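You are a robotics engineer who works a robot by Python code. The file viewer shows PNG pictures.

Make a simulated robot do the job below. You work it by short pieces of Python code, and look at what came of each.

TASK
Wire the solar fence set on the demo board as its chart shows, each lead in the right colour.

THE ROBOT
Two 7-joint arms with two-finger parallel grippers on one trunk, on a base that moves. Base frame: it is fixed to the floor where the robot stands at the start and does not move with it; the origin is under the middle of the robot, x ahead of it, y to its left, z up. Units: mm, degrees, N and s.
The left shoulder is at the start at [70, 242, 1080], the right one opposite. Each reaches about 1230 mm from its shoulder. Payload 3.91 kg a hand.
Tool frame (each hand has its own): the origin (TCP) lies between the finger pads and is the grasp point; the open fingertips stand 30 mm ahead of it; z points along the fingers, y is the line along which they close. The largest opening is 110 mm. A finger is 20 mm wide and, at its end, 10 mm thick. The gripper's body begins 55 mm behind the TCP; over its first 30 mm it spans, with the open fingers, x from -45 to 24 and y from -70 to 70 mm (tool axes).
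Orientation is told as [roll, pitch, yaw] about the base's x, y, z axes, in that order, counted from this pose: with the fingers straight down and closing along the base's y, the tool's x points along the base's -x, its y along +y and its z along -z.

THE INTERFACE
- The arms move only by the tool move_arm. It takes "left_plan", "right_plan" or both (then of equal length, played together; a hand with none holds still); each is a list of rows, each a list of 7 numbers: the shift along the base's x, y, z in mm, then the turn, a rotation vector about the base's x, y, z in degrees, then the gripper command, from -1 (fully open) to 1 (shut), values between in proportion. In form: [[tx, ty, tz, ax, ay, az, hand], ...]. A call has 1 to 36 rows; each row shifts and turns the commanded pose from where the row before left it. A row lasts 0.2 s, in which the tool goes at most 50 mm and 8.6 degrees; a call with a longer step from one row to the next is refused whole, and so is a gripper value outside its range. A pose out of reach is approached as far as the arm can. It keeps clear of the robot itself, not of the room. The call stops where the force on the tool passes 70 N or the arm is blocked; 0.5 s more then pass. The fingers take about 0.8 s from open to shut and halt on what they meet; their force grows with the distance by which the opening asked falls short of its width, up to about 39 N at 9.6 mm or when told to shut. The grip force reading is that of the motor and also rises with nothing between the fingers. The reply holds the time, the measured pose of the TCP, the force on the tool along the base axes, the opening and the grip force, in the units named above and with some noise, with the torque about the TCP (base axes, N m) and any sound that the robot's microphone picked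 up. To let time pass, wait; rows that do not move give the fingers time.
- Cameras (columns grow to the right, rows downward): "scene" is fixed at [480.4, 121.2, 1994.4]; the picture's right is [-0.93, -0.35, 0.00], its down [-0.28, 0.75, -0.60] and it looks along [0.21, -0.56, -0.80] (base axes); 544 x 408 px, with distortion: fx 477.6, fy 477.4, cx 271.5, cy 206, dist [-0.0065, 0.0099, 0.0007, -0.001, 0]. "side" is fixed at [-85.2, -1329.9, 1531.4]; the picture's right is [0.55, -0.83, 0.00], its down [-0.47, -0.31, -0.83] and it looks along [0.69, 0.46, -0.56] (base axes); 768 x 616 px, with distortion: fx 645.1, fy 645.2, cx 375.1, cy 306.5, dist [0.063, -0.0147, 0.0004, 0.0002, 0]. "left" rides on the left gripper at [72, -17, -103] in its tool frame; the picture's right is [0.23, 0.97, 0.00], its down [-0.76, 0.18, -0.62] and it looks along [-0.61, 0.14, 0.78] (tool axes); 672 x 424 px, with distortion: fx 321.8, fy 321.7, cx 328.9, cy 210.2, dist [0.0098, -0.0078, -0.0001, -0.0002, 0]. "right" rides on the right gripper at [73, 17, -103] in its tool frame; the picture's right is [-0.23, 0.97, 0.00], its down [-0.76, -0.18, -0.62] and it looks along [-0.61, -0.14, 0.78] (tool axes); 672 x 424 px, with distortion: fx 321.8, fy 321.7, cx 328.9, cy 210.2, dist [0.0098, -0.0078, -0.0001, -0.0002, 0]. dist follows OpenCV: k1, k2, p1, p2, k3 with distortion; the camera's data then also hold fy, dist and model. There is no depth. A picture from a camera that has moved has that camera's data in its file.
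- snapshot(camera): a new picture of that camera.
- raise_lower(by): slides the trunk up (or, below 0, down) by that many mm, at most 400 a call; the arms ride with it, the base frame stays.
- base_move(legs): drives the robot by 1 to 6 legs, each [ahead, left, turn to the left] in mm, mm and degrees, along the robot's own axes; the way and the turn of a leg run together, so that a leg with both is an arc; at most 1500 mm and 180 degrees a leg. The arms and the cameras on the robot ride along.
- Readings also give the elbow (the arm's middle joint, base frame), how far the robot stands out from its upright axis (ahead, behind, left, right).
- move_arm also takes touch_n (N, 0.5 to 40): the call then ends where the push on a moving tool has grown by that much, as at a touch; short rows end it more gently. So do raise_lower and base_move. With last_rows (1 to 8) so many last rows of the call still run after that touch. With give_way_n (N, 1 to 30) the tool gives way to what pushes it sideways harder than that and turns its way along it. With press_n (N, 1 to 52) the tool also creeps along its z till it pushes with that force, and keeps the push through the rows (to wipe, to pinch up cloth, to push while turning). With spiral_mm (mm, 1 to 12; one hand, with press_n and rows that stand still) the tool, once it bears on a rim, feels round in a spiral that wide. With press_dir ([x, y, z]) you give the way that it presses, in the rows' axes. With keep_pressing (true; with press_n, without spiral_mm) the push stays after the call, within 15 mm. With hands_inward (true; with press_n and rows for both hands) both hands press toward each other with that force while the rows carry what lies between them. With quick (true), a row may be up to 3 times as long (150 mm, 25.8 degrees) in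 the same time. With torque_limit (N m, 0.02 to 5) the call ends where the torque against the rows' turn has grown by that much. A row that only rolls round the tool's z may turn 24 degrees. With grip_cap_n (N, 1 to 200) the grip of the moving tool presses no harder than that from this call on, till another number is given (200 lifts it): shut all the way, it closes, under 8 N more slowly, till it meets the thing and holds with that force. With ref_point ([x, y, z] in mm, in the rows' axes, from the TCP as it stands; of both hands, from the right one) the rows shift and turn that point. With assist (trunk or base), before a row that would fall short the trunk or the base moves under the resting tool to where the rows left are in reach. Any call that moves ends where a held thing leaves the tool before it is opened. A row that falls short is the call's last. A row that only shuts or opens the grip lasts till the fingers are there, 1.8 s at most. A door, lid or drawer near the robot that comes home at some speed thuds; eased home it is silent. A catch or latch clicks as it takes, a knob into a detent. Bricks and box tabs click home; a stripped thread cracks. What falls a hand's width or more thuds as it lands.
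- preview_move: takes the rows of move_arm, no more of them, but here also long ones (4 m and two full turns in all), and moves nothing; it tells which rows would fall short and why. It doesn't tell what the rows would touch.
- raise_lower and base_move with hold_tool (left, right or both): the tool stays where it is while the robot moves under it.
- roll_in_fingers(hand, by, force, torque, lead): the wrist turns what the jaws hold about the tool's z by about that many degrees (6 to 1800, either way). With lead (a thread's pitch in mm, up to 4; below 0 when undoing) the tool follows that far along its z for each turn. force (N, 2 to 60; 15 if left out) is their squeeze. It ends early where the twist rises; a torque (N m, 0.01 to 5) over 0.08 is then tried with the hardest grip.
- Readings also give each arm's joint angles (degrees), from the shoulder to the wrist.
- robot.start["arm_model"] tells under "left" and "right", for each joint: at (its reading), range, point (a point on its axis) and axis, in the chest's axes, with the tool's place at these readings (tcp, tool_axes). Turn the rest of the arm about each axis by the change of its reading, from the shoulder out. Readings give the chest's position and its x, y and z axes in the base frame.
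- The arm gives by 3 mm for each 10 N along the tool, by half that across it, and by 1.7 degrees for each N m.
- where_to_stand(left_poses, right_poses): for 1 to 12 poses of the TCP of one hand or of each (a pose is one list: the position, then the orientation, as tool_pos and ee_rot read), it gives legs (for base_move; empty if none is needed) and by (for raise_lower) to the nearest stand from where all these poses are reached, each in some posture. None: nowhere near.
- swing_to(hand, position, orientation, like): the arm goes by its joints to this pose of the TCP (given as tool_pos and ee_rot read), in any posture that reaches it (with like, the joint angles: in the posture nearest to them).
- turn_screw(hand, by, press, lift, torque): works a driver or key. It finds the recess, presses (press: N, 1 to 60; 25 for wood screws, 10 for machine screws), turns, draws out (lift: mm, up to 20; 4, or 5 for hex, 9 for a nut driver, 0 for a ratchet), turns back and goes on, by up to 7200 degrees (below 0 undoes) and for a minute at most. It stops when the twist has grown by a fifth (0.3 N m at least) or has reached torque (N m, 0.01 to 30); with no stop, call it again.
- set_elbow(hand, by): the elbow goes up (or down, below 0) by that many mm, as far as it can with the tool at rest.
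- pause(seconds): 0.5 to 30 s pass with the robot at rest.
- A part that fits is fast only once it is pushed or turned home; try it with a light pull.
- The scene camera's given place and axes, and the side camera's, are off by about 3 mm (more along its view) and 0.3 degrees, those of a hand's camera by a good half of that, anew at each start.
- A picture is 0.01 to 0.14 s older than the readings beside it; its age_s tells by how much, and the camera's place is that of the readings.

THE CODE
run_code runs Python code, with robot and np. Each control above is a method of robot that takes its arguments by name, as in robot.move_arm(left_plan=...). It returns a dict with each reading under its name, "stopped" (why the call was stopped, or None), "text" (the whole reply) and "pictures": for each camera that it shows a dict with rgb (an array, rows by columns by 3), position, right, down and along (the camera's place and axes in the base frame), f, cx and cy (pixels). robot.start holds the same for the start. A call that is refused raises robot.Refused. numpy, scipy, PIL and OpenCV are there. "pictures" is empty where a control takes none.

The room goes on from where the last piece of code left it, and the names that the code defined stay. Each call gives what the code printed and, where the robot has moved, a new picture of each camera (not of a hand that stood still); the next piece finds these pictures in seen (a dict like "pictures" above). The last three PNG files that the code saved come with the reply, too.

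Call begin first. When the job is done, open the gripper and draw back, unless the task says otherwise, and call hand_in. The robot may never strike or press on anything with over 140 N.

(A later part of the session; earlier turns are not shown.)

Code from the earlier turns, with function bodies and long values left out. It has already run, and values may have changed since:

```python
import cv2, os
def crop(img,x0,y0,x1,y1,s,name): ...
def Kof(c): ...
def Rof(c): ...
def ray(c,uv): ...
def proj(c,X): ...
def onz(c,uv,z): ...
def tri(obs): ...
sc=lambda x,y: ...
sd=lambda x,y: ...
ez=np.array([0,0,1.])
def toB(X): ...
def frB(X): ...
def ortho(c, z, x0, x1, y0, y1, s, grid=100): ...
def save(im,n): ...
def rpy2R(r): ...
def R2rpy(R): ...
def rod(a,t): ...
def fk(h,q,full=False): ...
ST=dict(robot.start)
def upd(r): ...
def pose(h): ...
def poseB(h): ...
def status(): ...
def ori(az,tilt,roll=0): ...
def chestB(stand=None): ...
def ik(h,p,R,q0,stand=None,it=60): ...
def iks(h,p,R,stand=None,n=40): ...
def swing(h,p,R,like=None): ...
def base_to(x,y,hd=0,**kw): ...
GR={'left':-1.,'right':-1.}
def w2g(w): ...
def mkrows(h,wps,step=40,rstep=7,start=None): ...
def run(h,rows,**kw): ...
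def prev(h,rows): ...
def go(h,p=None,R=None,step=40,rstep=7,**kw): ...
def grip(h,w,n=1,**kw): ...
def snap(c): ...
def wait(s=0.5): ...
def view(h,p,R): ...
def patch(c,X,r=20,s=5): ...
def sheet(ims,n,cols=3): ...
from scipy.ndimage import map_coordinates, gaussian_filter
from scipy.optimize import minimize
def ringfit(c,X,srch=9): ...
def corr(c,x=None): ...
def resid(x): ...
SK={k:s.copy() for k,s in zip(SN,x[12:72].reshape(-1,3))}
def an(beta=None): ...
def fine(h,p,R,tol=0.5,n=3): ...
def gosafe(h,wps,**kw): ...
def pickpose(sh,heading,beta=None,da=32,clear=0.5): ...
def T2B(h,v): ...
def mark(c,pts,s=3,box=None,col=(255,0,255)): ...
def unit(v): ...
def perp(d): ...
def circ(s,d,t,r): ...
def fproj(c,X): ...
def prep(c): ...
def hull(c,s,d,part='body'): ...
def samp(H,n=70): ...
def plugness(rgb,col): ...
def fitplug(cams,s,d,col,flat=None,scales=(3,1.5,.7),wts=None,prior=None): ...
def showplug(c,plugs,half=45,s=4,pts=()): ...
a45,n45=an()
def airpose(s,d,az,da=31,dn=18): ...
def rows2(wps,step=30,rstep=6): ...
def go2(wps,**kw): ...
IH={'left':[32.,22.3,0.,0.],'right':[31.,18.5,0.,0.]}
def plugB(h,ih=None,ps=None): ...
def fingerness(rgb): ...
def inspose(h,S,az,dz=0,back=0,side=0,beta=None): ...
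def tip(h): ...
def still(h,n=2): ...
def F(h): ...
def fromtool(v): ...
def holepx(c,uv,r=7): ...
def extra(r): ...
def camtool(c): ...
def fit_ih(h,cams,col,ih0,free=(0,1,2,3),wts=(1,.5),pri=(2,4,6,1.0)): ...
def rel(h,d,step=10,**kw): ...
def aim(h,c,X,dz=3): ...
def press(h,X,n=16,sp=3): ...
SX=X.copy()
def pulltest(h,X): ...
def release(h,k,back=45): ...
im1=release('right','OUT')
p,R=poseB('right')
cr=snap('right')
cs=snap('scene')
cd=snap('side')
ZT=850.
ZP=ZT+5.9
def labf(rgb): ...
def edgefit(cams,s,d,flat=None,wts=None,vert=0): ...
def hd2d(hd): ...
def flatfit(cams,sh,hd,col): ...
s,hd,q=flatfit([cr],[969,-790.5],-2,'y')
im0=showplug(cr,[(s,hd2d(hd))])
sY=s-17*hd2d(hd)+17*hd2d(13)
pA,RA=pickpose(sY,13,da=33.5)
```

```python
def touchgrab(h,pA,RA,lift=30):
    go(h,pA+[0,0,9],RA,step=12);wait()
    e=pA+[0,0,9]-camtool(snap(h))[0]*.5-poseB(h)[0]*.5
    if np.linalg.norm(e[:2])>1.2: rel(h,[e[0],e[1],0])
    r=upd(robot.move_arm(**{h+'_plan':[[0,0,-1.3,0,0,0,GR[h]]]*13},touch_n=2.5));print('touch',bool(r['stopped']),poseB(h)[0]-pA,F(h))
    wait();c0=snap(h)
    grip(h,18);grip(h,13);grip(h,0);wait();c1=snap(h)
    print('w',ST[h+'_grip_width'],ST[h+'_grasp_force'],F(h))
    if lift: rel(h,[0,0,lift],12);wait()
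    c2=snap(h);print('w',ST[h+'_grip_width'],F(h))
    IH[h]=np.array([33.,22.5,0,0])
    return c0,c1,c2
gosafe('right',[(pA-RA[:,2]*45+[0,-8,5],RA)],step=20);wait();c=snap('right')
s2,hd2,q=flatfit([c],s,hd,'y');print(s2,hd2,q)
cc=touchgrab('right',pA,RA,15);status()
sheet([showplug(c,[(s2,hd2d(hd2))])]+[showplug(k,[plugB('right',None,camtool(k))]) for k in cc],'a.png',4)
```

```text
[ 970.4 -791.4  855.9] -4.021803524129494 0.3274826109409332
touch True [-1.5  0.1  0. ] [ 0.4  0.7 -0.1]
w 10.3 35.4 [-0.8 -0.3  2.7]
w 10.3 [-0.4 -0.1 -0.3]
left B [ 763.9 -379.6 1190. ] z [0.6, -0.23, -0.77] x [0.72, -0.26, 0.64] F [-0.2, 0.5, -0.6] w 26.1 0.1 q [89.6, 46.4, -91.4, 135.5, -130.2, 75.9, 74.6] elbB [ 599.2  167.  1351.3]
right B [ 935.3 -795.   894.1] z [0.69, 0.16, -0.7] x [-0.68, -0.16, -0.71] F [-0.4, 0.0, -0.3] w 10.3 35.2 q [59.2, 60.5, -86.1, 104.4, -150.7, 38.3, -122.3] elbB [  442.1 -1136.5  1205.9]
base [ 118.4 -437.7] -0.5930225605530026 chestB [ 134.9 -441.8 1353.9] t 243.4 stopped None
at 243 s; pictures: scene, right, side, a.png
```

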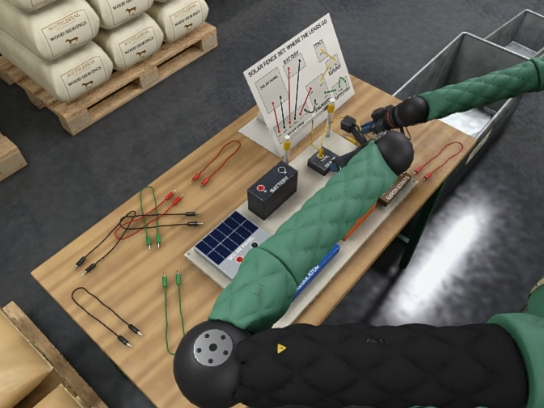

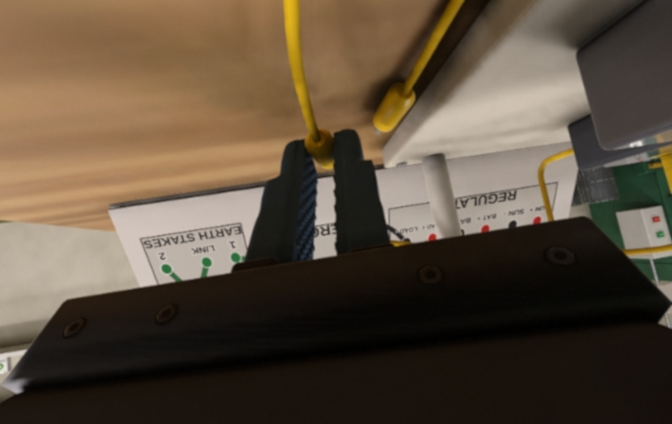

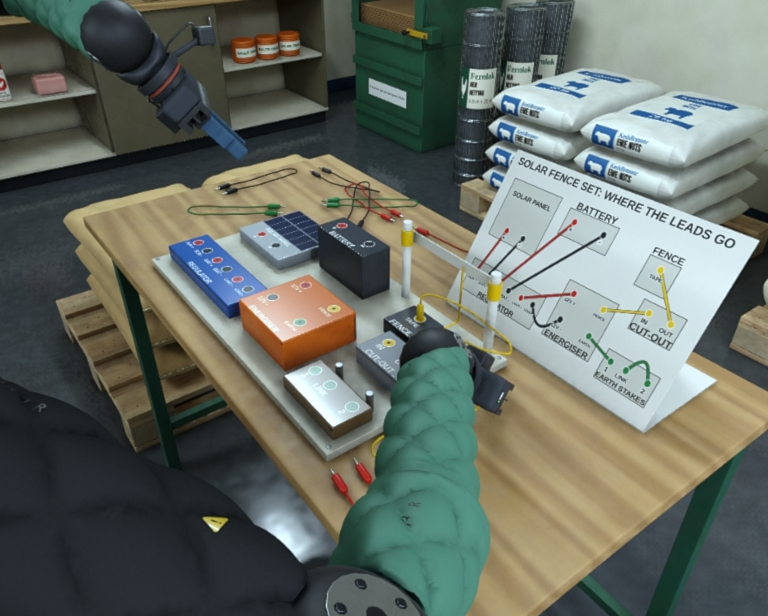

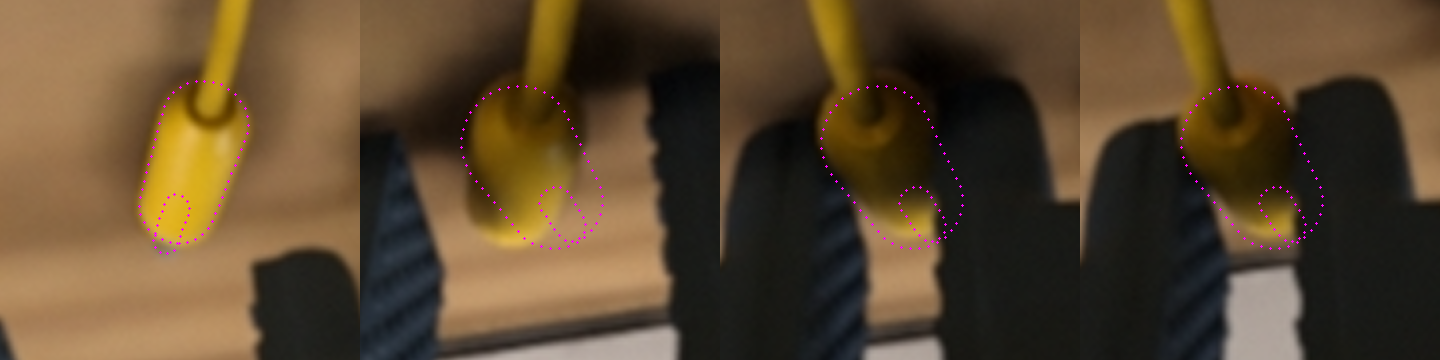

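```python
def hangsearch(cams,g,col,rx=70,rz=60,st=3.):
    xs=np.arange(-rx,rx+1,st);zs=np.arange(-rz,rz+1,st);G=np.stack(np.meshgrid(xs,xs,zs,indexing='ij'),-1).reshape(-1,3)+g
    tot=np.zeros(len(G))
    for c in cams:
        c=prep(c);m=gaussian_filter(plugness(c['rgb'],col),.8);w=unit(g-toB(c['position']));u=unit(np.cross(w,ez));v=unit(np.cross(u,w));v*=np.sign(v[2])
        ins=[u*a+ez*b for a in(-3.3,0,3.3) for b in(2,9,16,24)];outs=[u*a+ez*b for a in(-10,10) for b in(0,8,16,24,30)]+[u*a-v*(4+5*abs(w[2])) for a in(-5,0,5)]+[u*a+ez*30+v*(3+4*abs(w[2])) for a in(-6,6)]
        f=lambda o:map_coordinates(m,fproj(c,G+o).T[::-1],order=1,mode='constant')
        tot+=np.mean([f(o) for o in ins],0)-np.mean([f(o) for o in outs],0)
    tot-=0.05*np.sum(((G-g)/60)**2,1)
    i=tot.argmax();return G[i],tot[i]/len(cams)
def hangguess(h):
    p,R=poseB(h);u=unit(R[:,0]*[1,1,0]);return p+u*55+[0,0,-405]
def lookpose(g,az):
    R=ori(az,72);u=hd2d(az);return g-u*130+[0,0,20],R
ok=gosafe('right',[([885,-845,935],ori(193,-45)),([850,-880,1050],ori(193,-20)),([840,-880,1200],ori(160,0)),([830,-870,1390],ori(100,0))],step=18,rstep=5)
status()
ok=ok and gosafe('right',[([690,-750,1410],ori(40,5))],step=15,rstep=4)
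g=hangguess('right');print(g)
grip('left',46)
gosafe('left',[lookpose(g,-60)],step=30);wait(2);status()
c1=snap('left');cs=snap('scene')
s,q=hangsearch([c1],g,'y');print(s,q)
sheet([showplug(c1,[(s,-ez)]),showplug(cs,[(s,-ez)],18,10)],'a.png',4)
```

```text
left B [ 763.9 -379.3 1190. ] z [0.6, -0.23, -0.77] x [0.72, -0.26, 0.64] F [0.2, -0.3, -1.0] w 26.1 0.0 q [89.8, 46.5, -91.3, 135.6, -129.8, 76.0, 74.6] elbB [ 597.9  164.7 1347.8]
right B [ 829.7 -865.2 1389. ] z [-0.0, 0.0, -1.0] x [-0.18, 0.98, 0.0] F [0.2, 0.1, -0.5] w 10.3 35.6 q [100.9, 64.0, -77.7, 104.9, -79.3, 109.8, -57.5] elbB [  450.7 -1155.5  1409.4]
base [ 118.4 -437.7] -0.5930225605530026 chestB [ 135.2 -441.5 1351.7] t 251.1 stopped None
[ 731.3 -718.8 1005.1]
left B [ 668.7 -606.2 1027.6] z [0.48, -0.82, -0.31] x [0.16, -0.26, 0.95] F [-0.2, 0.1, -0.9] w 46.2 0.0 q [28.2, 26.2, -62.6, 128.4, -164.6, 44.4, 24.1] elbB [449.1   6.3 921.9]
right B [ 688.7 -754.5 1410.2] z [0.07, 0.06, -1.0] x [0.77, 0.64, 0.09] F [0.3, 0.3, -0.6] w 10.3 36.0 q [106.4, 66.1, -76.7, 125.7, -69.6, 103.9, 23.1] elbB [  426.  -1163.6  1433. ]
base [ 118.3 -437.6] -0.5930225605530026 chestB [ 132.6 -443.6 1353.9] t 262.0 stopped None
[ 733.3 -722.8 1002.1] 0.998925358666314
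at 262 s; pictures: scene, right, left, side, a.png
```

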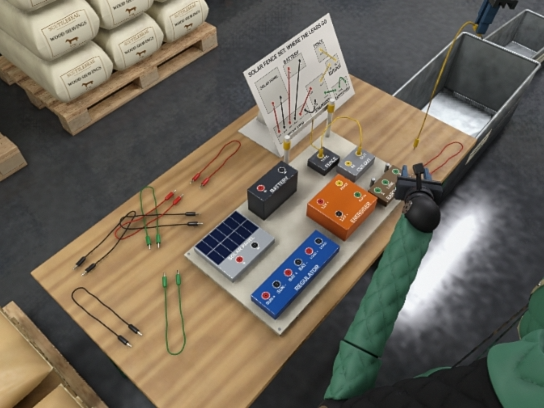

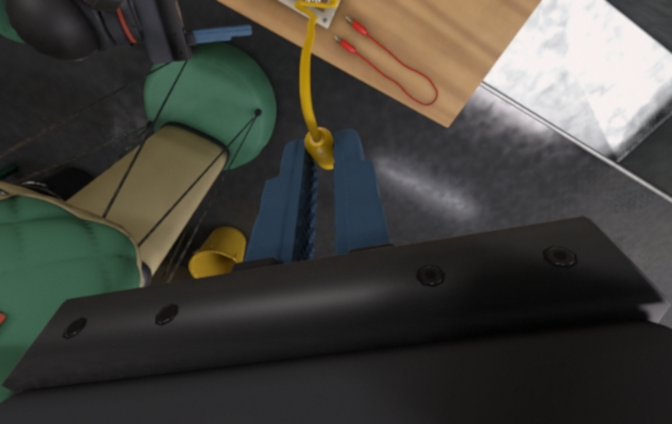

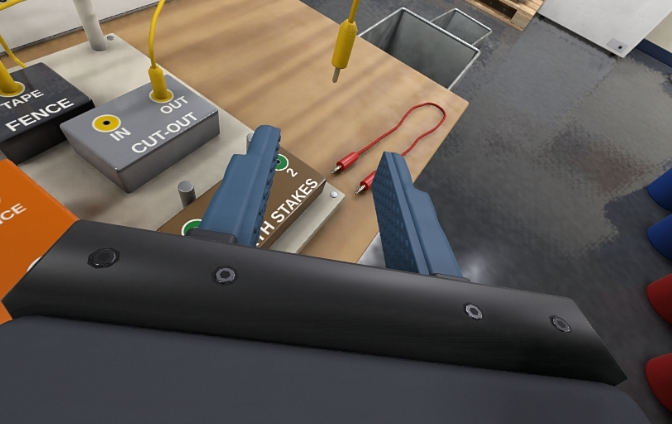

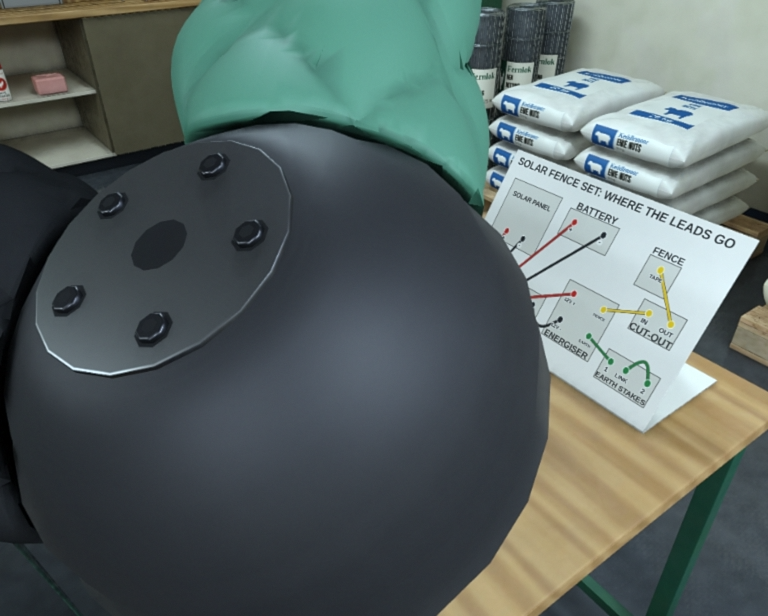

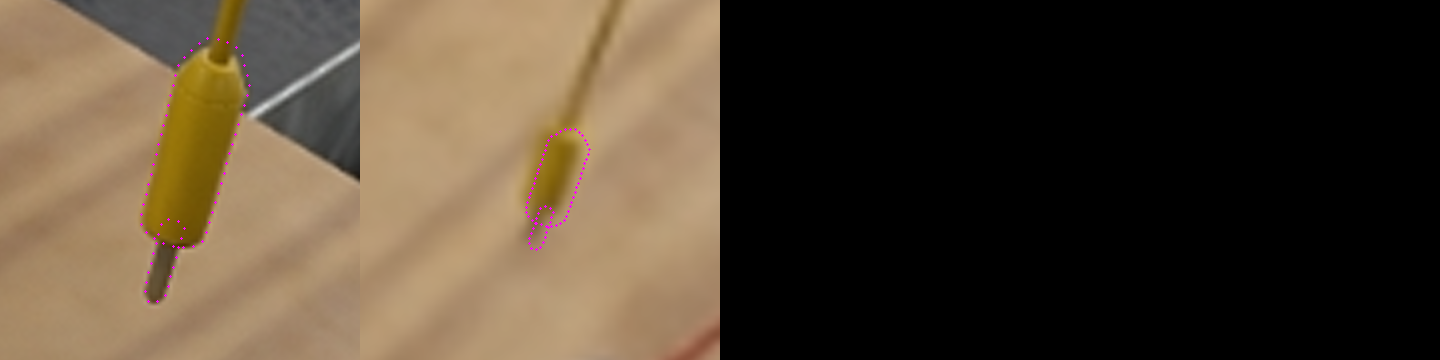

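```python
def elbow(h,z):
    dz=z-ST[h+'_elbow'][2]
    if abs(dz)>15:
        r=upd(robot.set_elbow(hand=h,by=float(dz)))
        if r['stopped']: print('elbow',r['stopped'])
    return toB(ST[h+'_elbow'])
def airgrab1(h,c1,s,col,az,ez_=1150):
    pG,RG=airpose(s,-ez,az,da=33.5)
    gosafe(h,[(pG-RG@n45*45,RG)],step=25)
    if ST[h+'_elbow'][2]<ez_-40: elbow(h,ez_)
    wait(1.5)
    c3=snap(h);s,q=hangsearch([c1,c3],s,col,rx=20,rz=20,st=1.5)
    s,d,q=fitplug([c1,c3],s,-ez,col,scales=(1.5,.7));s,d=edgefit([c1,c3],s,d,vert=5);print('hang',s,d.round(3).tolist(),q)
    return s,d,c3
def airgrab2(h,s,d,az,col,dn=19):
    pG,RG=airpose(s,unit(d-ez),az,da=33.5,dn=dn)
    c=snap(h);p0,R0_=camtool(c);pm,Rm=poseB(h);st=((p0*2+pm)/3,Rm)
    run(h,mkrows(h,[(pG,RG)],step=10,start=st));wait()
    c4=snap(h)
    for w in (30,20,13,0): grip(h,w)
    wait();c5=snap(h);print('w',ST[h+'_grip_width'],ST[h+'_grasp_force'],F(h))
    IH[h]=np.array([33.,dn,0,0]);IH[h]=fit_rear(h,c5,col);print(IH[h])
    return c4,c5
def fit_rear(h,c,col,free=(1,3)):
    cc=prep(c);ps=camtool(c);L=gaussian_filter(labf(c['rgb']),(.6,.6,0));m=gaussian_filter(plugness(c['rgb'],col),1.2);ih0=np.array(IH[h],float);best=None
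    fm=gaussian_filter(fingerness(c['rgb']).astype('f4'),.7)
    M=lambda im,q:map_coordinates(im,q.T[::-1],order=1,mode='nearest')
    for dn in np.arange(-5,5.1,.25):
        for y in np.arange(-1.2,1.3,.3):
            v=ih0.copy();v[1]+=dn;v[3]=y+YOFF[h];s,d=plugB(h,v,ps);pt,nr=samp(hull(cc,s,d),100)
            k=(nr[:,1]<0.3);pt,nr=pt[k],nr[k];a=pt-nr*.8;b=pt+nr*.8
            df=np.sqrt(sum((M(L[...,j],a)-M(L[...,j],b))**2 for j in range(3)))
            e=np.sqrt(df).mean()+3*(M(m,pt-nr*2.5)-M(m,pt+nr*2.5)).mean()-.02*dn*dn-.2*y*y
            if best is None or e>best[0]:best=(e,v)
    return best[1]
YOFF={'left':-.3,'right':0.}
print(elbow('right',1360));wait(2);c1=snap('left');s,q=hangsearch([c1],s,'y',30,30,2);print(s,q)
s,d,c3=airgrab1('left',c1,s,'y',-55);status()
cr=snap('right');ihr=fit_rear('right',cr,'y');print(ihr)
sheet([showplug(c1,[(s,d)]),showplug(c3,[(s,d)]),showplug(cr,[plugB('right',ihr,camtool(cr))])],'a.png',4)
```

```text
[  462.7 -1153.7  1367.4]
[ 733.3 -722.8 1002.1] 0.9995742440223694
hang [ 736.4 -730.6  997.1] [0.006, -0.02, -1.0] 0.5037136673927307
left B [ 695.2 -671.5 1032.5] z [0.41, -0.58, -0.71] x [0.4, -0.58, 0.71] F [-0.2, -0.6, -0.6] w 46.2 0.1 q [66.8, 19.1, -90.2, 121.2, -148.1, 64.4, 53.1] elbB [ 678.8  -59.7 1147.6]
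right B [ 688.6 -753.  1411.1] z [0.07, 0.06, -1.0] x [0.77, 0.64, 0.09] F [0.5, -0.3, 0.0] w 10.3 35.3 q [88.5, 62.7, -55.4, 126.0, -72.4, 112.5, 26.4] elbB [  464.6 -1153.3  1369.8]
base [ 118.4 -437.7] -0.5930225605530026 chestB [ 134.5 -444.9 1354.4] t 270.3 stopped None
[33.  24.5  0.   0. ]
at 270 s; pictures: scene, left, side, a.png
```

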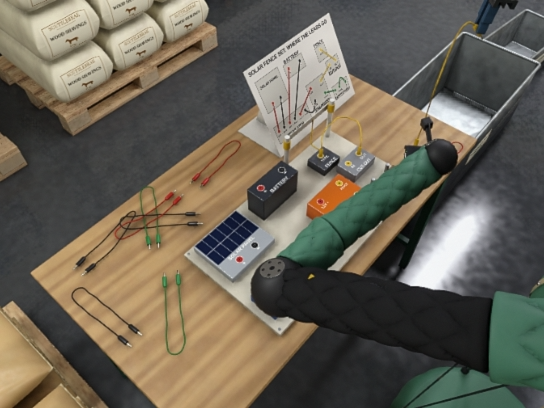

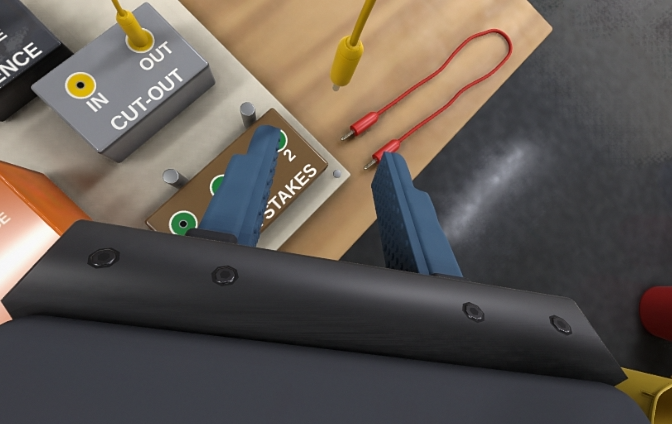

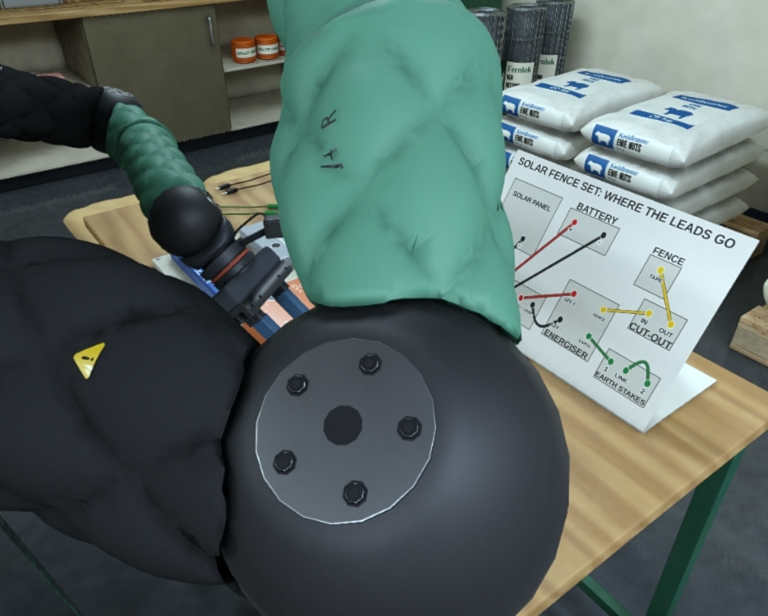

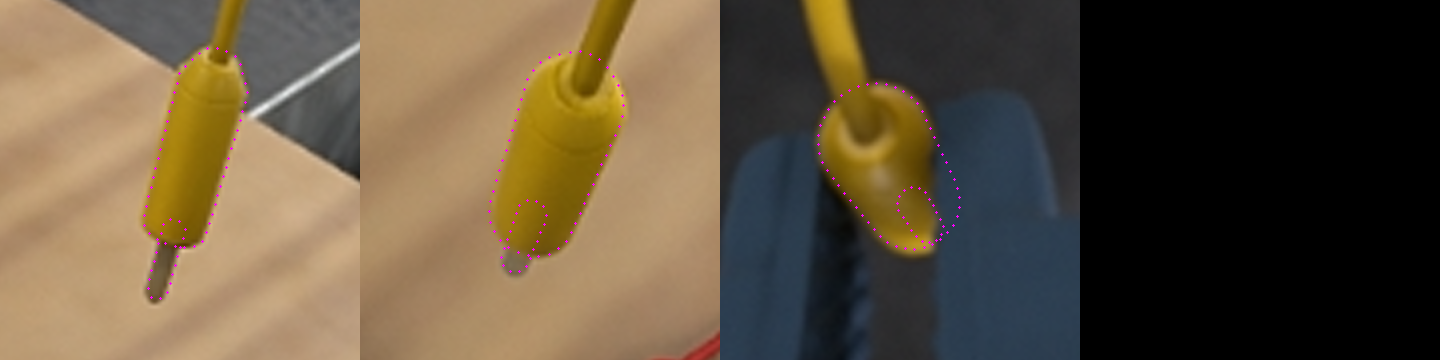

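```python
IH['right']=ihr
c4,c5=airgrab2('left',s,d,-55,'y')
im=[showplug(c4,[(s,d)]),showplug(c5,[plugB('left',None,camtool(c5))])]
if 9<ST['left_grip_width']<12:
    go2([{'right':([710,-790,1290],ori(35,20)),'left':([720,-600,1060],ori(-45,45))},{'left':([760,-510,1080],ori(-25,45)),'right':([760,-720,1090],ori(25,45))}],step=20,rstep=4);wait(1);status()
    cl=snap('left');cr=snap('right')
    im+=[showplug(cr,[plugB('left',None,camtool(cl))]),showplug(cl,[plugB('right',None,camtool(cr))])]
sheet(im,'a.png',4)
```

```text
w 9.9 39.3 [ 0.3 -0.3 -0.6]
[33.  18.   0.  -0.6]
left B [ 758.4 -511.1 1079.3] z [0.64, -0.3, -0.71] x [0.64, -0.3, 0.71] F [0.1, -0.6, 0.3] w 9.9 38.7 q [66.1, 31.1, -83.5, 128.6, -152.7, 81.9, 70.5] elbB [ 640.9   46.6 1160.6]
right B [ 761.5 -720.5 1090.6] z [0.64, 0.29, -0.71] x [0.64, 0.29, 0.71] F [0.1, -1.0, 0.5] w 10.3 35.7 q [53.4, 72.5, -66.9, 135.5, -136.9, 54.0, 46.2] elbB [  353.4 -1191.1  1249.9]
base [ 118.3 -437.6] -0.5930225605530026 chestB [ 133.7 -443.2 1354. ] t 280.9 stopped None
at 281 s; pictures: scene, right, left, side, a.png
```

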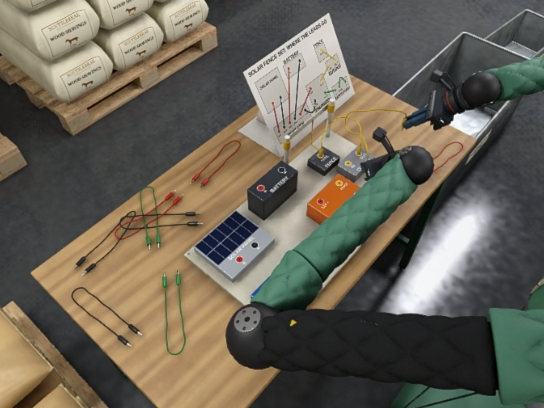

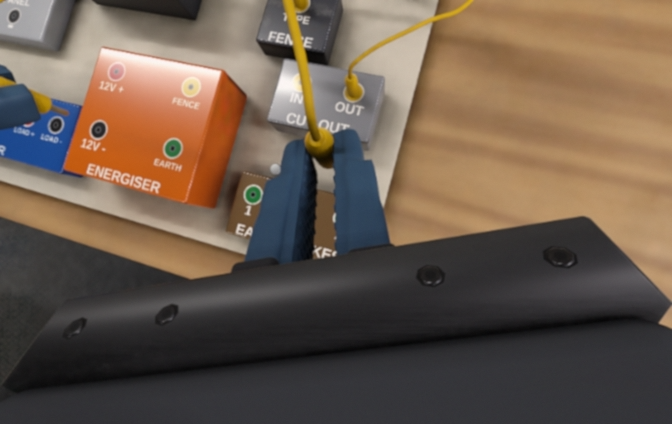

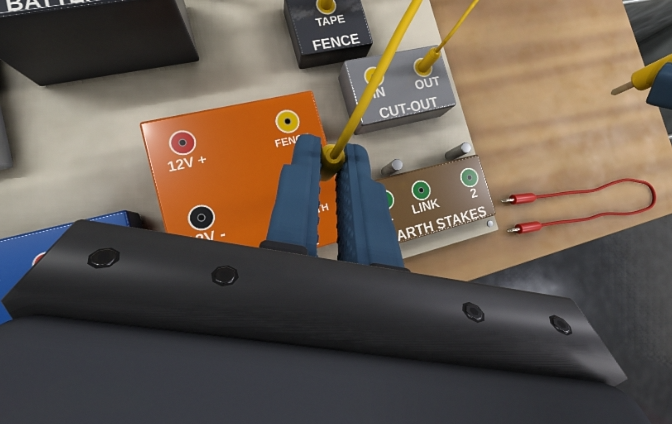

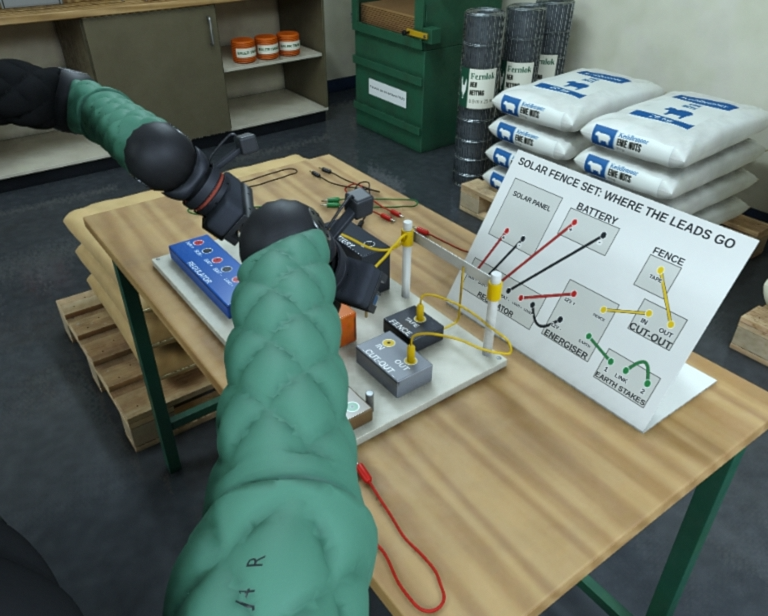

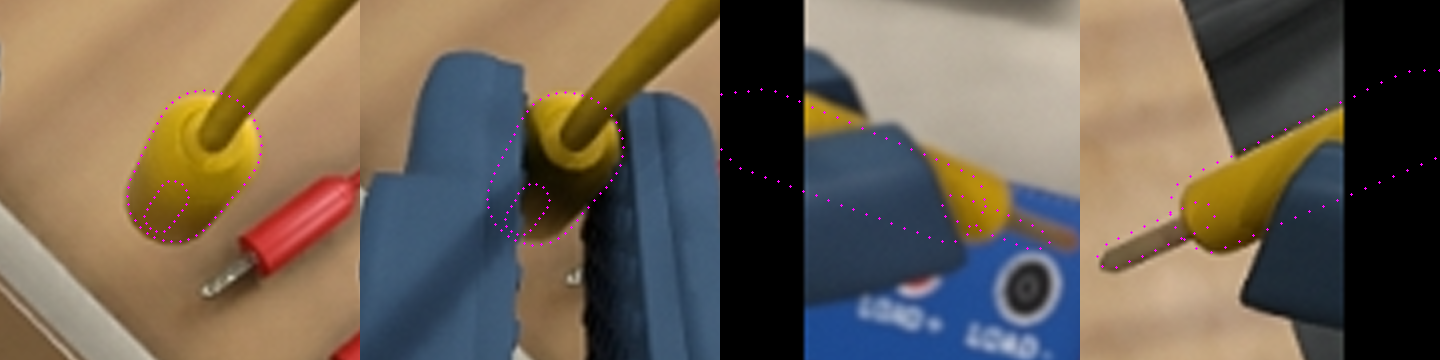

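```python
def ringfit(c,X):
    s=4;r=22
    g=patch(c,X,r,s).astype(float).min(2)
    yy,xx=np.mgrid[-52:53,-52:53]/s;rr=np.hypot(xx,yy)
    T=np.exp(-((rr-10.)/1.0)**2).astype('f4');M=((rr>6)&(rr<12.5)).astype('f4');T=(T-(T*M).sum()/M.sum())*M
    res=cv2.matchTemplate(g.astype('f4'),T.astype('f4'),cv2.TM_CCORR)
    ii,jj=np.indices(res.shape);res[np.hypot(ii+52-r*s,jj+52-r*s)>5*s]=-1e9
    i,j=np.unravel_index(res.argmax(),res.shape);c0=np.array([i+52,j+52.])
    an_=np.linspace(0,2*np.pi,48,endpoint=False);rad=np.arange(6.5,11,0.1);gg=gaussian_filter(g,1)
    for it in range(3):
        pr=map_coordinates(gg,[c0[0]+s*np.outer(np.cos(an_),rad),c0[1]+s*np.outer(np.sin(an_),rad)],order=1)
        d=np.gradient(pr,axis=1);d=np.maximum(d-0.5*d.max(1,keepdims=True),0)+1e-9
        re=(d*rad).sum(1)/d.sum(1);con=pr.max(1)-pr[:,0];ok=(con>.5*np.percentile(con,75))&(abs(re-8.8)<(1.2 if it==0 else .5))
        if ok.sum()<12: return np.array(X,float),9,0,0
        A=np.c_[np.ones(48),np.cos(an_),np.sin(an_)];co=np.linalg.lstsq(A[ok],re[ok],rcond=None)[0];c0=c0+co[1:]*s
    return np.array([X[0]+r-c0[0]/s,X[1]+r-c0[1]/s,X[2]]),np.std((re-A@co)[ok]),int(ok.sum()),co[0]
OTH={'left':'right','right':'left'}
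def approach(h,k,az,col,other=None,hi=75,back=40,side=None,dz=10):
    side=(-10 if h=='left' else 10) if side is None else side
    w=[{h:inspose(h,SK[k],az,hi,back+10)},{h:inspose(h,SK[k],az,dz,back,side)}]
    if other is not None: w[0][OTH[h]]=other
    if not go2(w,step=20,rstep=5): return None
    wait(.8);c=snap(h);X,rms,n,rad=ringfit(corr(c),SK[k]);ih=fit_rear(h,c,col)
    print('ring',X-SK[k],round(rms,2),n,round(rad,2),'ih',ih,'was',IH[h],'elb',toB(ST['left_elbow']),toB(ST['right_elbow']))
    good=rms<.25 and n>=22 and abs(ih[1]-IH[h][1])<2.1
    if good: IH[h]=ih
    return c,X,good
def insert(h,k,c,X):
    im=[showplug(c,[plugB(h,None,camtool(c))],60,3,[X])]
    aim(h,c,X);c2,sn=press(h,X)
    im.append(showplug(c2,[plugB(h,None,camtool(c2))],45,4,[X]))
    ok=sn and tip(h)[2]-X[2]<-11.5 and pulltest(h,X)
    if ok: im.append(release(h,k));DONE.append(k)
    print(k,'IN' if ok else 'NOT IN');return ok,im
DONE=['TAPE','OUT']
c,X,good=approach('right','IN',10,'y',other=([790,-420,1070],ori(-25,45)))
if good: ok,im=insert('right','IN',c,X)
else: im=[showplug(c,[plugB('right',None,camtool(c))],60,3,[X])]
sheet(im,'a.png',3)
```

```text
ring [-1.6 -0.4  0. ] 0.03 48 8.76 ih [33. 24.  0.  0.] was [33.  24.5  0.   0. ] elb [ 587.7  135.2 1183. ] [  453.1 -1097.8  1121. ]
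STOP right stopped in row 5 (right hand): it sank and bears again, or is held from two sides; the commanded pose is now the measured one
['the right tool went since the first touch: [-1.1, -0.4, -15.1]', 'heard: snap']
tip [  1.4   1.1 -16.5] [  1.7   1.  -16.5] F [-0.7 -0.8  1.6] w 10.3
pull held True rise 0.1 F [-1.8  0.1 -1.9] after 0.0 []
IN IN
at 298 s; pictures: scene, right, left, side, a.png
```

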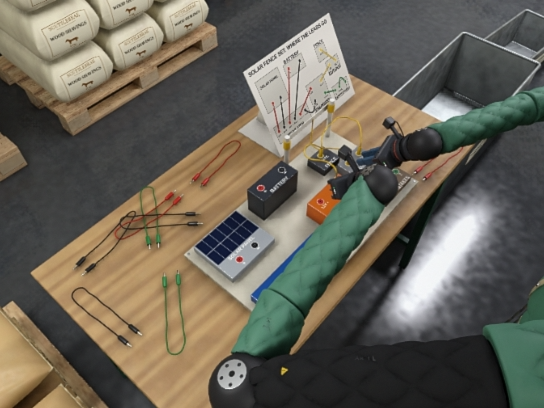

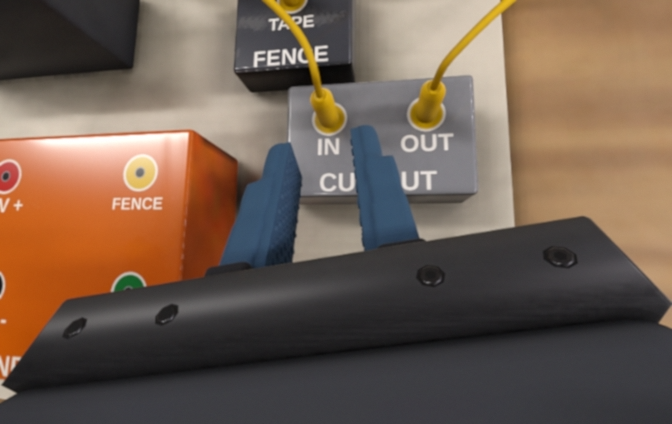

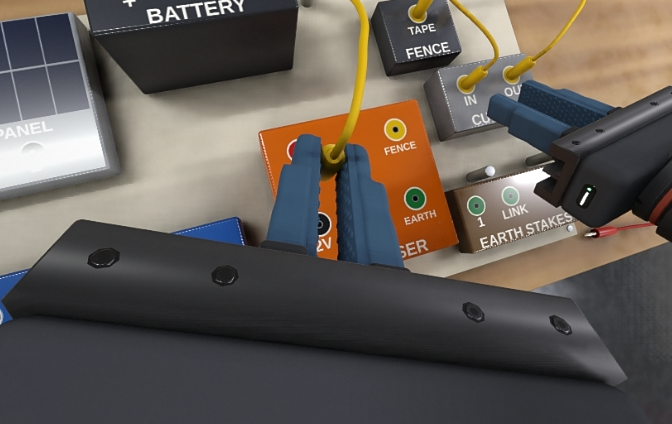

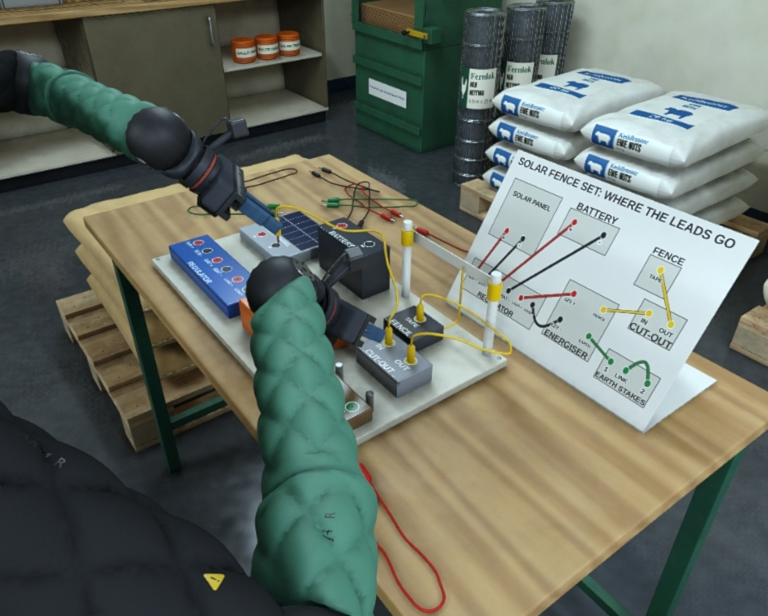

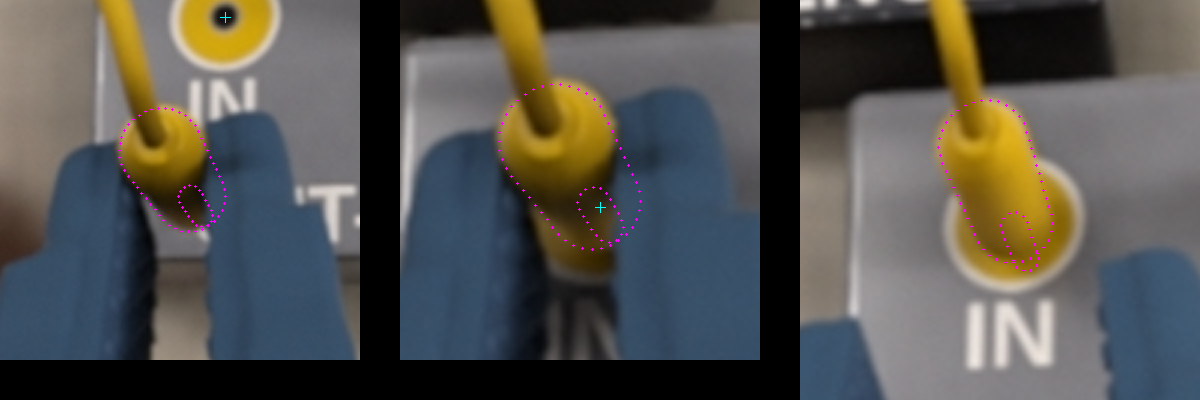

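```python
def clear(h,p2,R2,back=60):
    p,R=poseB(h);return gosafe(h,[(p-R[:,2]*back,None),(p2,R2)],step=30)
def doit(h,k,az,col,**kw):
    o=approach(h,k,az,col,**kw)
    if o is None: return False,[]
    c,X,good=o;globals()['LAST']=o
    if good: return insert(h,k,c,X)
    return False,[showplug(c,[plugB(h,None,camtool(c))],60,3,[X])]
clear('right',[740,-780,1100],ori(20,35))
ok,im=doit('left','EF',-20,'y');sheet(im,'a.png',3)
if ok: clear('left',[760,-380,1130],ori(-20,35))
status()
```

```text
ring [-0.5 -0.6  0. ] 0.03 48 8.97 ih [33.  17.8  0.  -0.6] was [33.  18.   0.  -0.6] elb [ 622.3   40.2 1116.4] [  318.  -1204.6  1278.4]
STOP left stopped in row 5 (left hand): it sank and bears again, or is held from two sides; the commanded pose is now the measured one
['the left tool went since the first touch: [-1.6, 1.8, -15.5]', 'heard: snap']
tip [ -2.    1.1 -14.3] [  0.1   1.2 -13.4] F [-1.1 -0.4  0.6] w 9.9
pull held True rise 0.1 F [-2.5  2.2 -1.8] after 0.0 []
EF IN
left B [ 760.2 -379.3 1131.6] z [0.54, -0.21, -0.81] x [0.76, -0.28, 0.58] F [-0.9, 0.1, 0.6] w 25.9 0.1 q [68.8, 44.5, -75.7, 133.9, -134.2, 84.7, 65.6] elbB [ 583.8  151.4 1211.5]
right B [ 741.  -780.1 1101.8] z [0.54, 0.19, -0.82] x [0.77, 0.28, 0.57] F [0.3, -1.1, -0.8] w 25.6 0.0 q [54.2, 77.5, -64.0, 135.0, -124.4, 61.1, 41.5] elbB [  316.5 -1207.7  1281. ]
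base [ 118.3 -437.8] -0.5930225605530026 chestB [ 132.7 -441.6 1353.8] t 318.2 stopped None
at 318 s; pictures: scene, right, left, side, a.png
```

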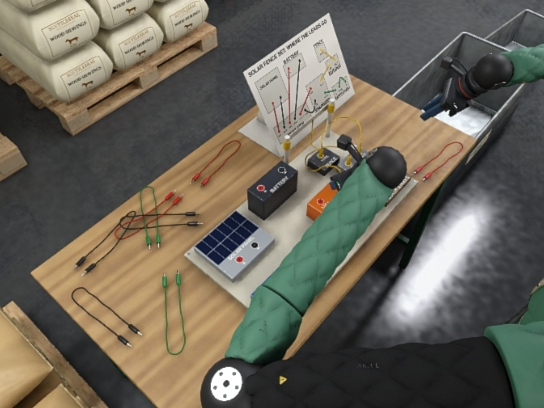

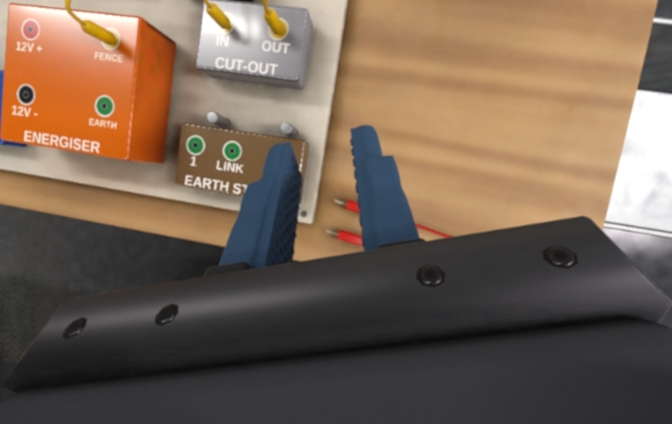

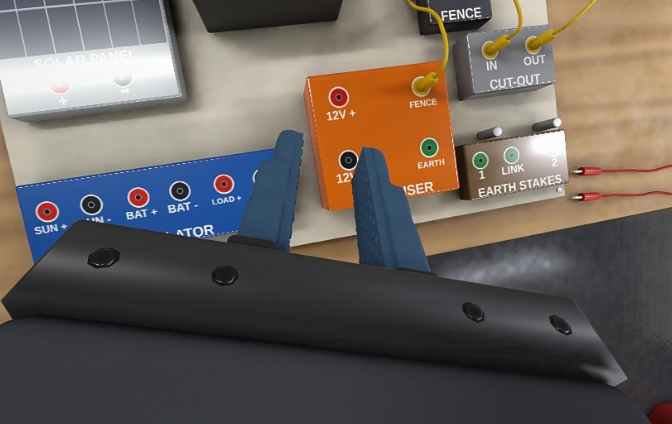

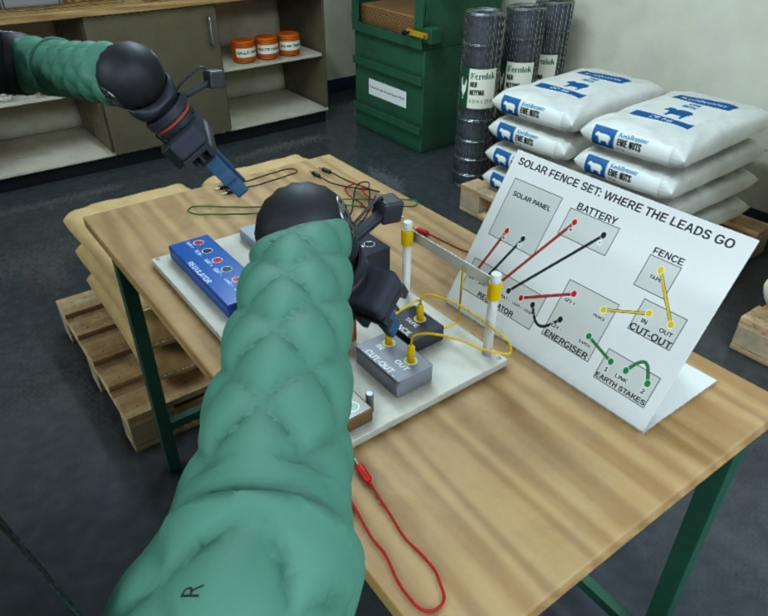

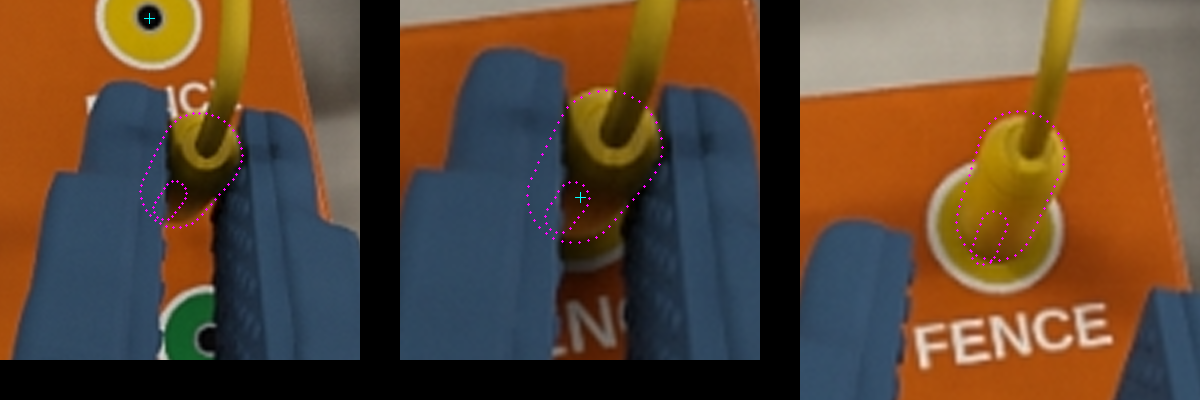

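```python
base_to(120,-340)
grip('right',60)
gosafe('right',[([690,-790,1000],ori(0,28))]);wait(.8);cr=snap('right')
pl=[flatfit([cr],sh,hd,'r') for sh,hd in [([722,-773],85),([686,-769],85)]];print(pl)
save(showplug(cr,[(s,hd2d(h)) for s,h,q in pl],70,4),'a.png')
s,hd,q=pl[1];pA,RA=pickpose(s,hd,da=33.5)
print(prev('right',mkrows('right',[([690,-810,1020],ori(-45,0)),(pA+[0,0,90],ori(hd-180,-20)),(pA+[0,0,0],RA)])));status()
```

```text
[(array([ 723.7, -774.2,  855.9]), 81.5542836798885, np.float64(0.44007834792137146)), (array([ 687.8, -769.9,  855.9]), 83.07790371902982, np.float64(0.5001510977745056))]
every row is in reach
left B [ 761.2 -282.6 1131.7] z [0.54, -0.21, -0.81] x [0.76, -0.28, 0.58] F [0.0, 0.4, -0.2] w 25.9 0.1 q [68.8, 44.6, -75.7, 133.9, -134.2, 84.6, 65.5] elbB [ 588.7  247.8 1215.7]
right B [ 692.4 -784.8 1000.4] z [0.47, -0.0, -0.88] x [0.88, 0.0, 0.47] F [-0.2, 0.8, 0.0] w 59.4 0.1 q [44.3, 85.1, -67.4, 133.0, -133.5, 59.1, 58.4] elbB [  255.9 -1123.3  1303.3]
base [ 124.3 -338.1] -0.49302256055300475 chestB [ 133.6 -346.  1352.7] t 323.7 stopped None
at 324 s; pictures: scene, right, left, side, a.png
```

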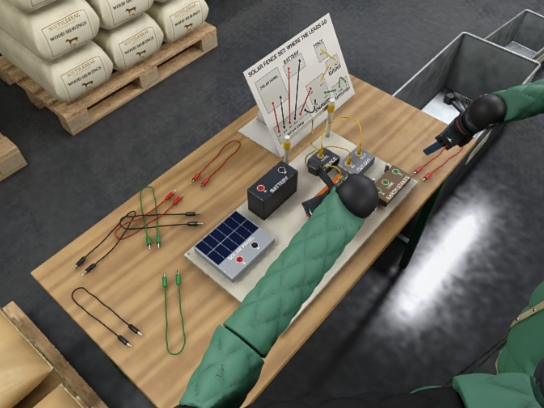

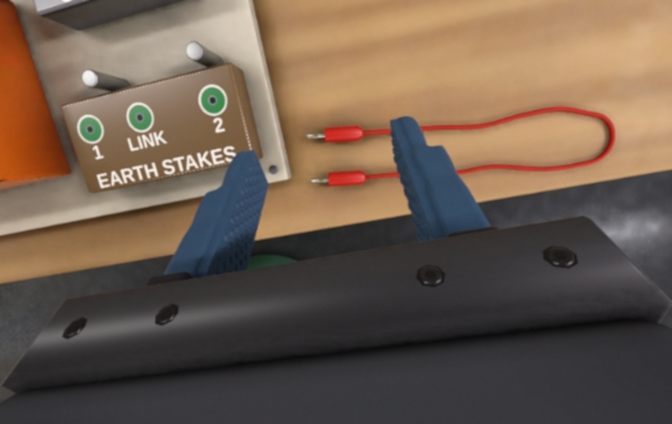

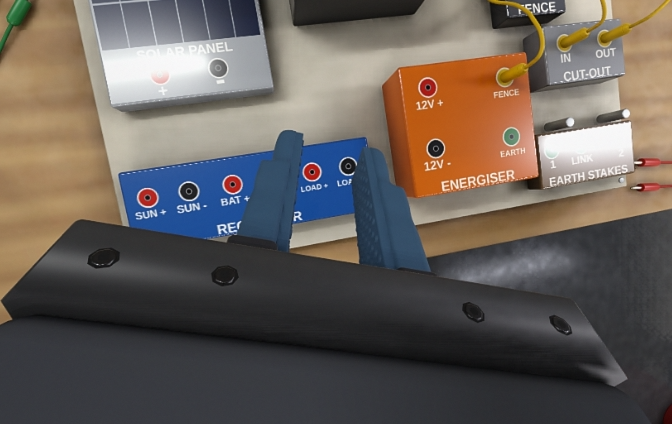

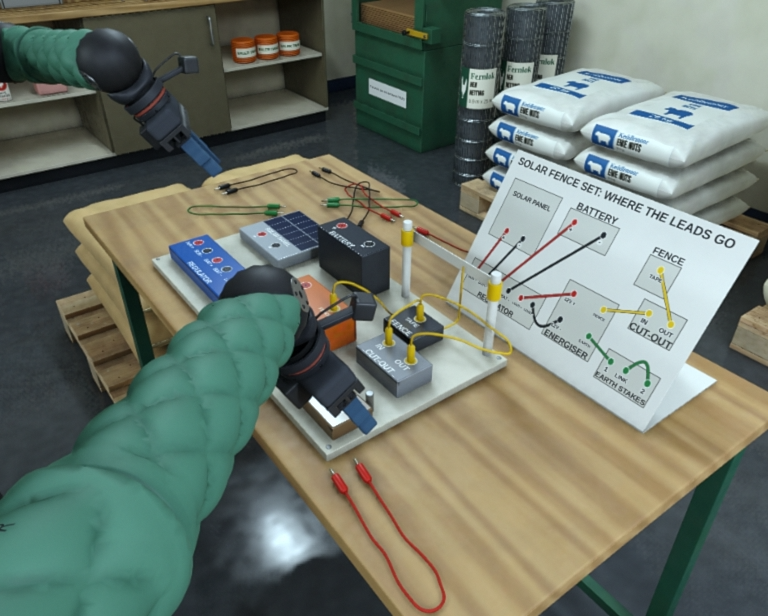

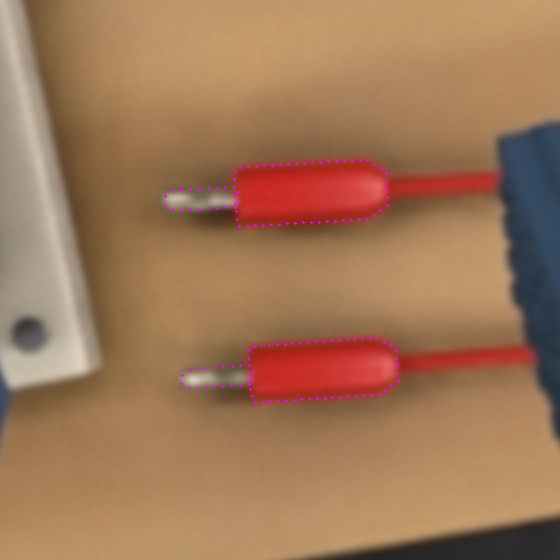

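```python
def pickup(h,s,hd,col,via,hover=45,lift=25,hdg=None):
    hdg=hd if hdg is None else hdg
    mk=lambda s,hd,hg:pickpose(s-17*hd2d(hd)+17*hd2d(hg),hg,da=33.5)
    pA,RA=mk(s,hd,hdg);grip(h,27)
    if not gosafe(h,list(via)+[(pA+[0,0,hover],RA)],step=30): return None
    wait(.6);c=snap(h);s2,hd2,q=flatfit([c],s,hd,col);print('refit',s2-s,round(hd2-hd,1),round(q,2))
    if np.linalg.norm(s2-s)<5: pA,RA=mk((s+s2)/2,hd,hdg)
    cc=touchgrab(h,pA,RA,lift);IH[h]=fit_rear(h,cc[2],col);print(IH[h])
    return [showplug(c,[(s2,hd2d(hd2))])]+[showplug(k,[plugB(h,None,camtool(k))]) for k in (cc[0],cc[2])]
im=pickup('right',s,hd,'r',[([690,-810,1020],ori(-45,0)),(pA+[0,0,90],ori(hd-180,-20))]);status();sheet(im,'a.png',3)
```

```text
refit [-0.5 -0.2  0. ] -0.1 0.42
touch True [1.7 0.1 1.3] [ 0.5 -0.1  0.2]
w 10.1 39.1 [-0.5 -0.1  0. ]
w 10.1 [-1.2  0.1 -0.1]
[33.  24.   0.  -0.3]
left B [ 761.2 -282.5 1131.6] z [0.54, -0.21, -0.81] x [0.76, -0.28, 0.58] F [-0.4, -0.2, -0.4] w 25.9 0.0 q [68.9, 44.6, -75.6, 133.9, -134.1, 84.6, 65.5] elbB [ 585.5  253.  1210.5]
right B [ 682.7 -800.9  904.3] z [0.09, 0.7, -0.71] x [-0.08, -0.7, -0.71] F [-1.1, 0.5, -0.1] w 10.1 38.8 q [35.3, 82.8, -66.8, 110.1, -55.8, 45.8, 94.0] elbB [  258.1 -1119.6  1280.5]
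base [ 124.3 -338.1] -0.49302256055300475 chestB [ 134.9 -345.8 1352. ] t 338.0 stopped None
at 338 s; pictures: scene, right, side, a.png
```

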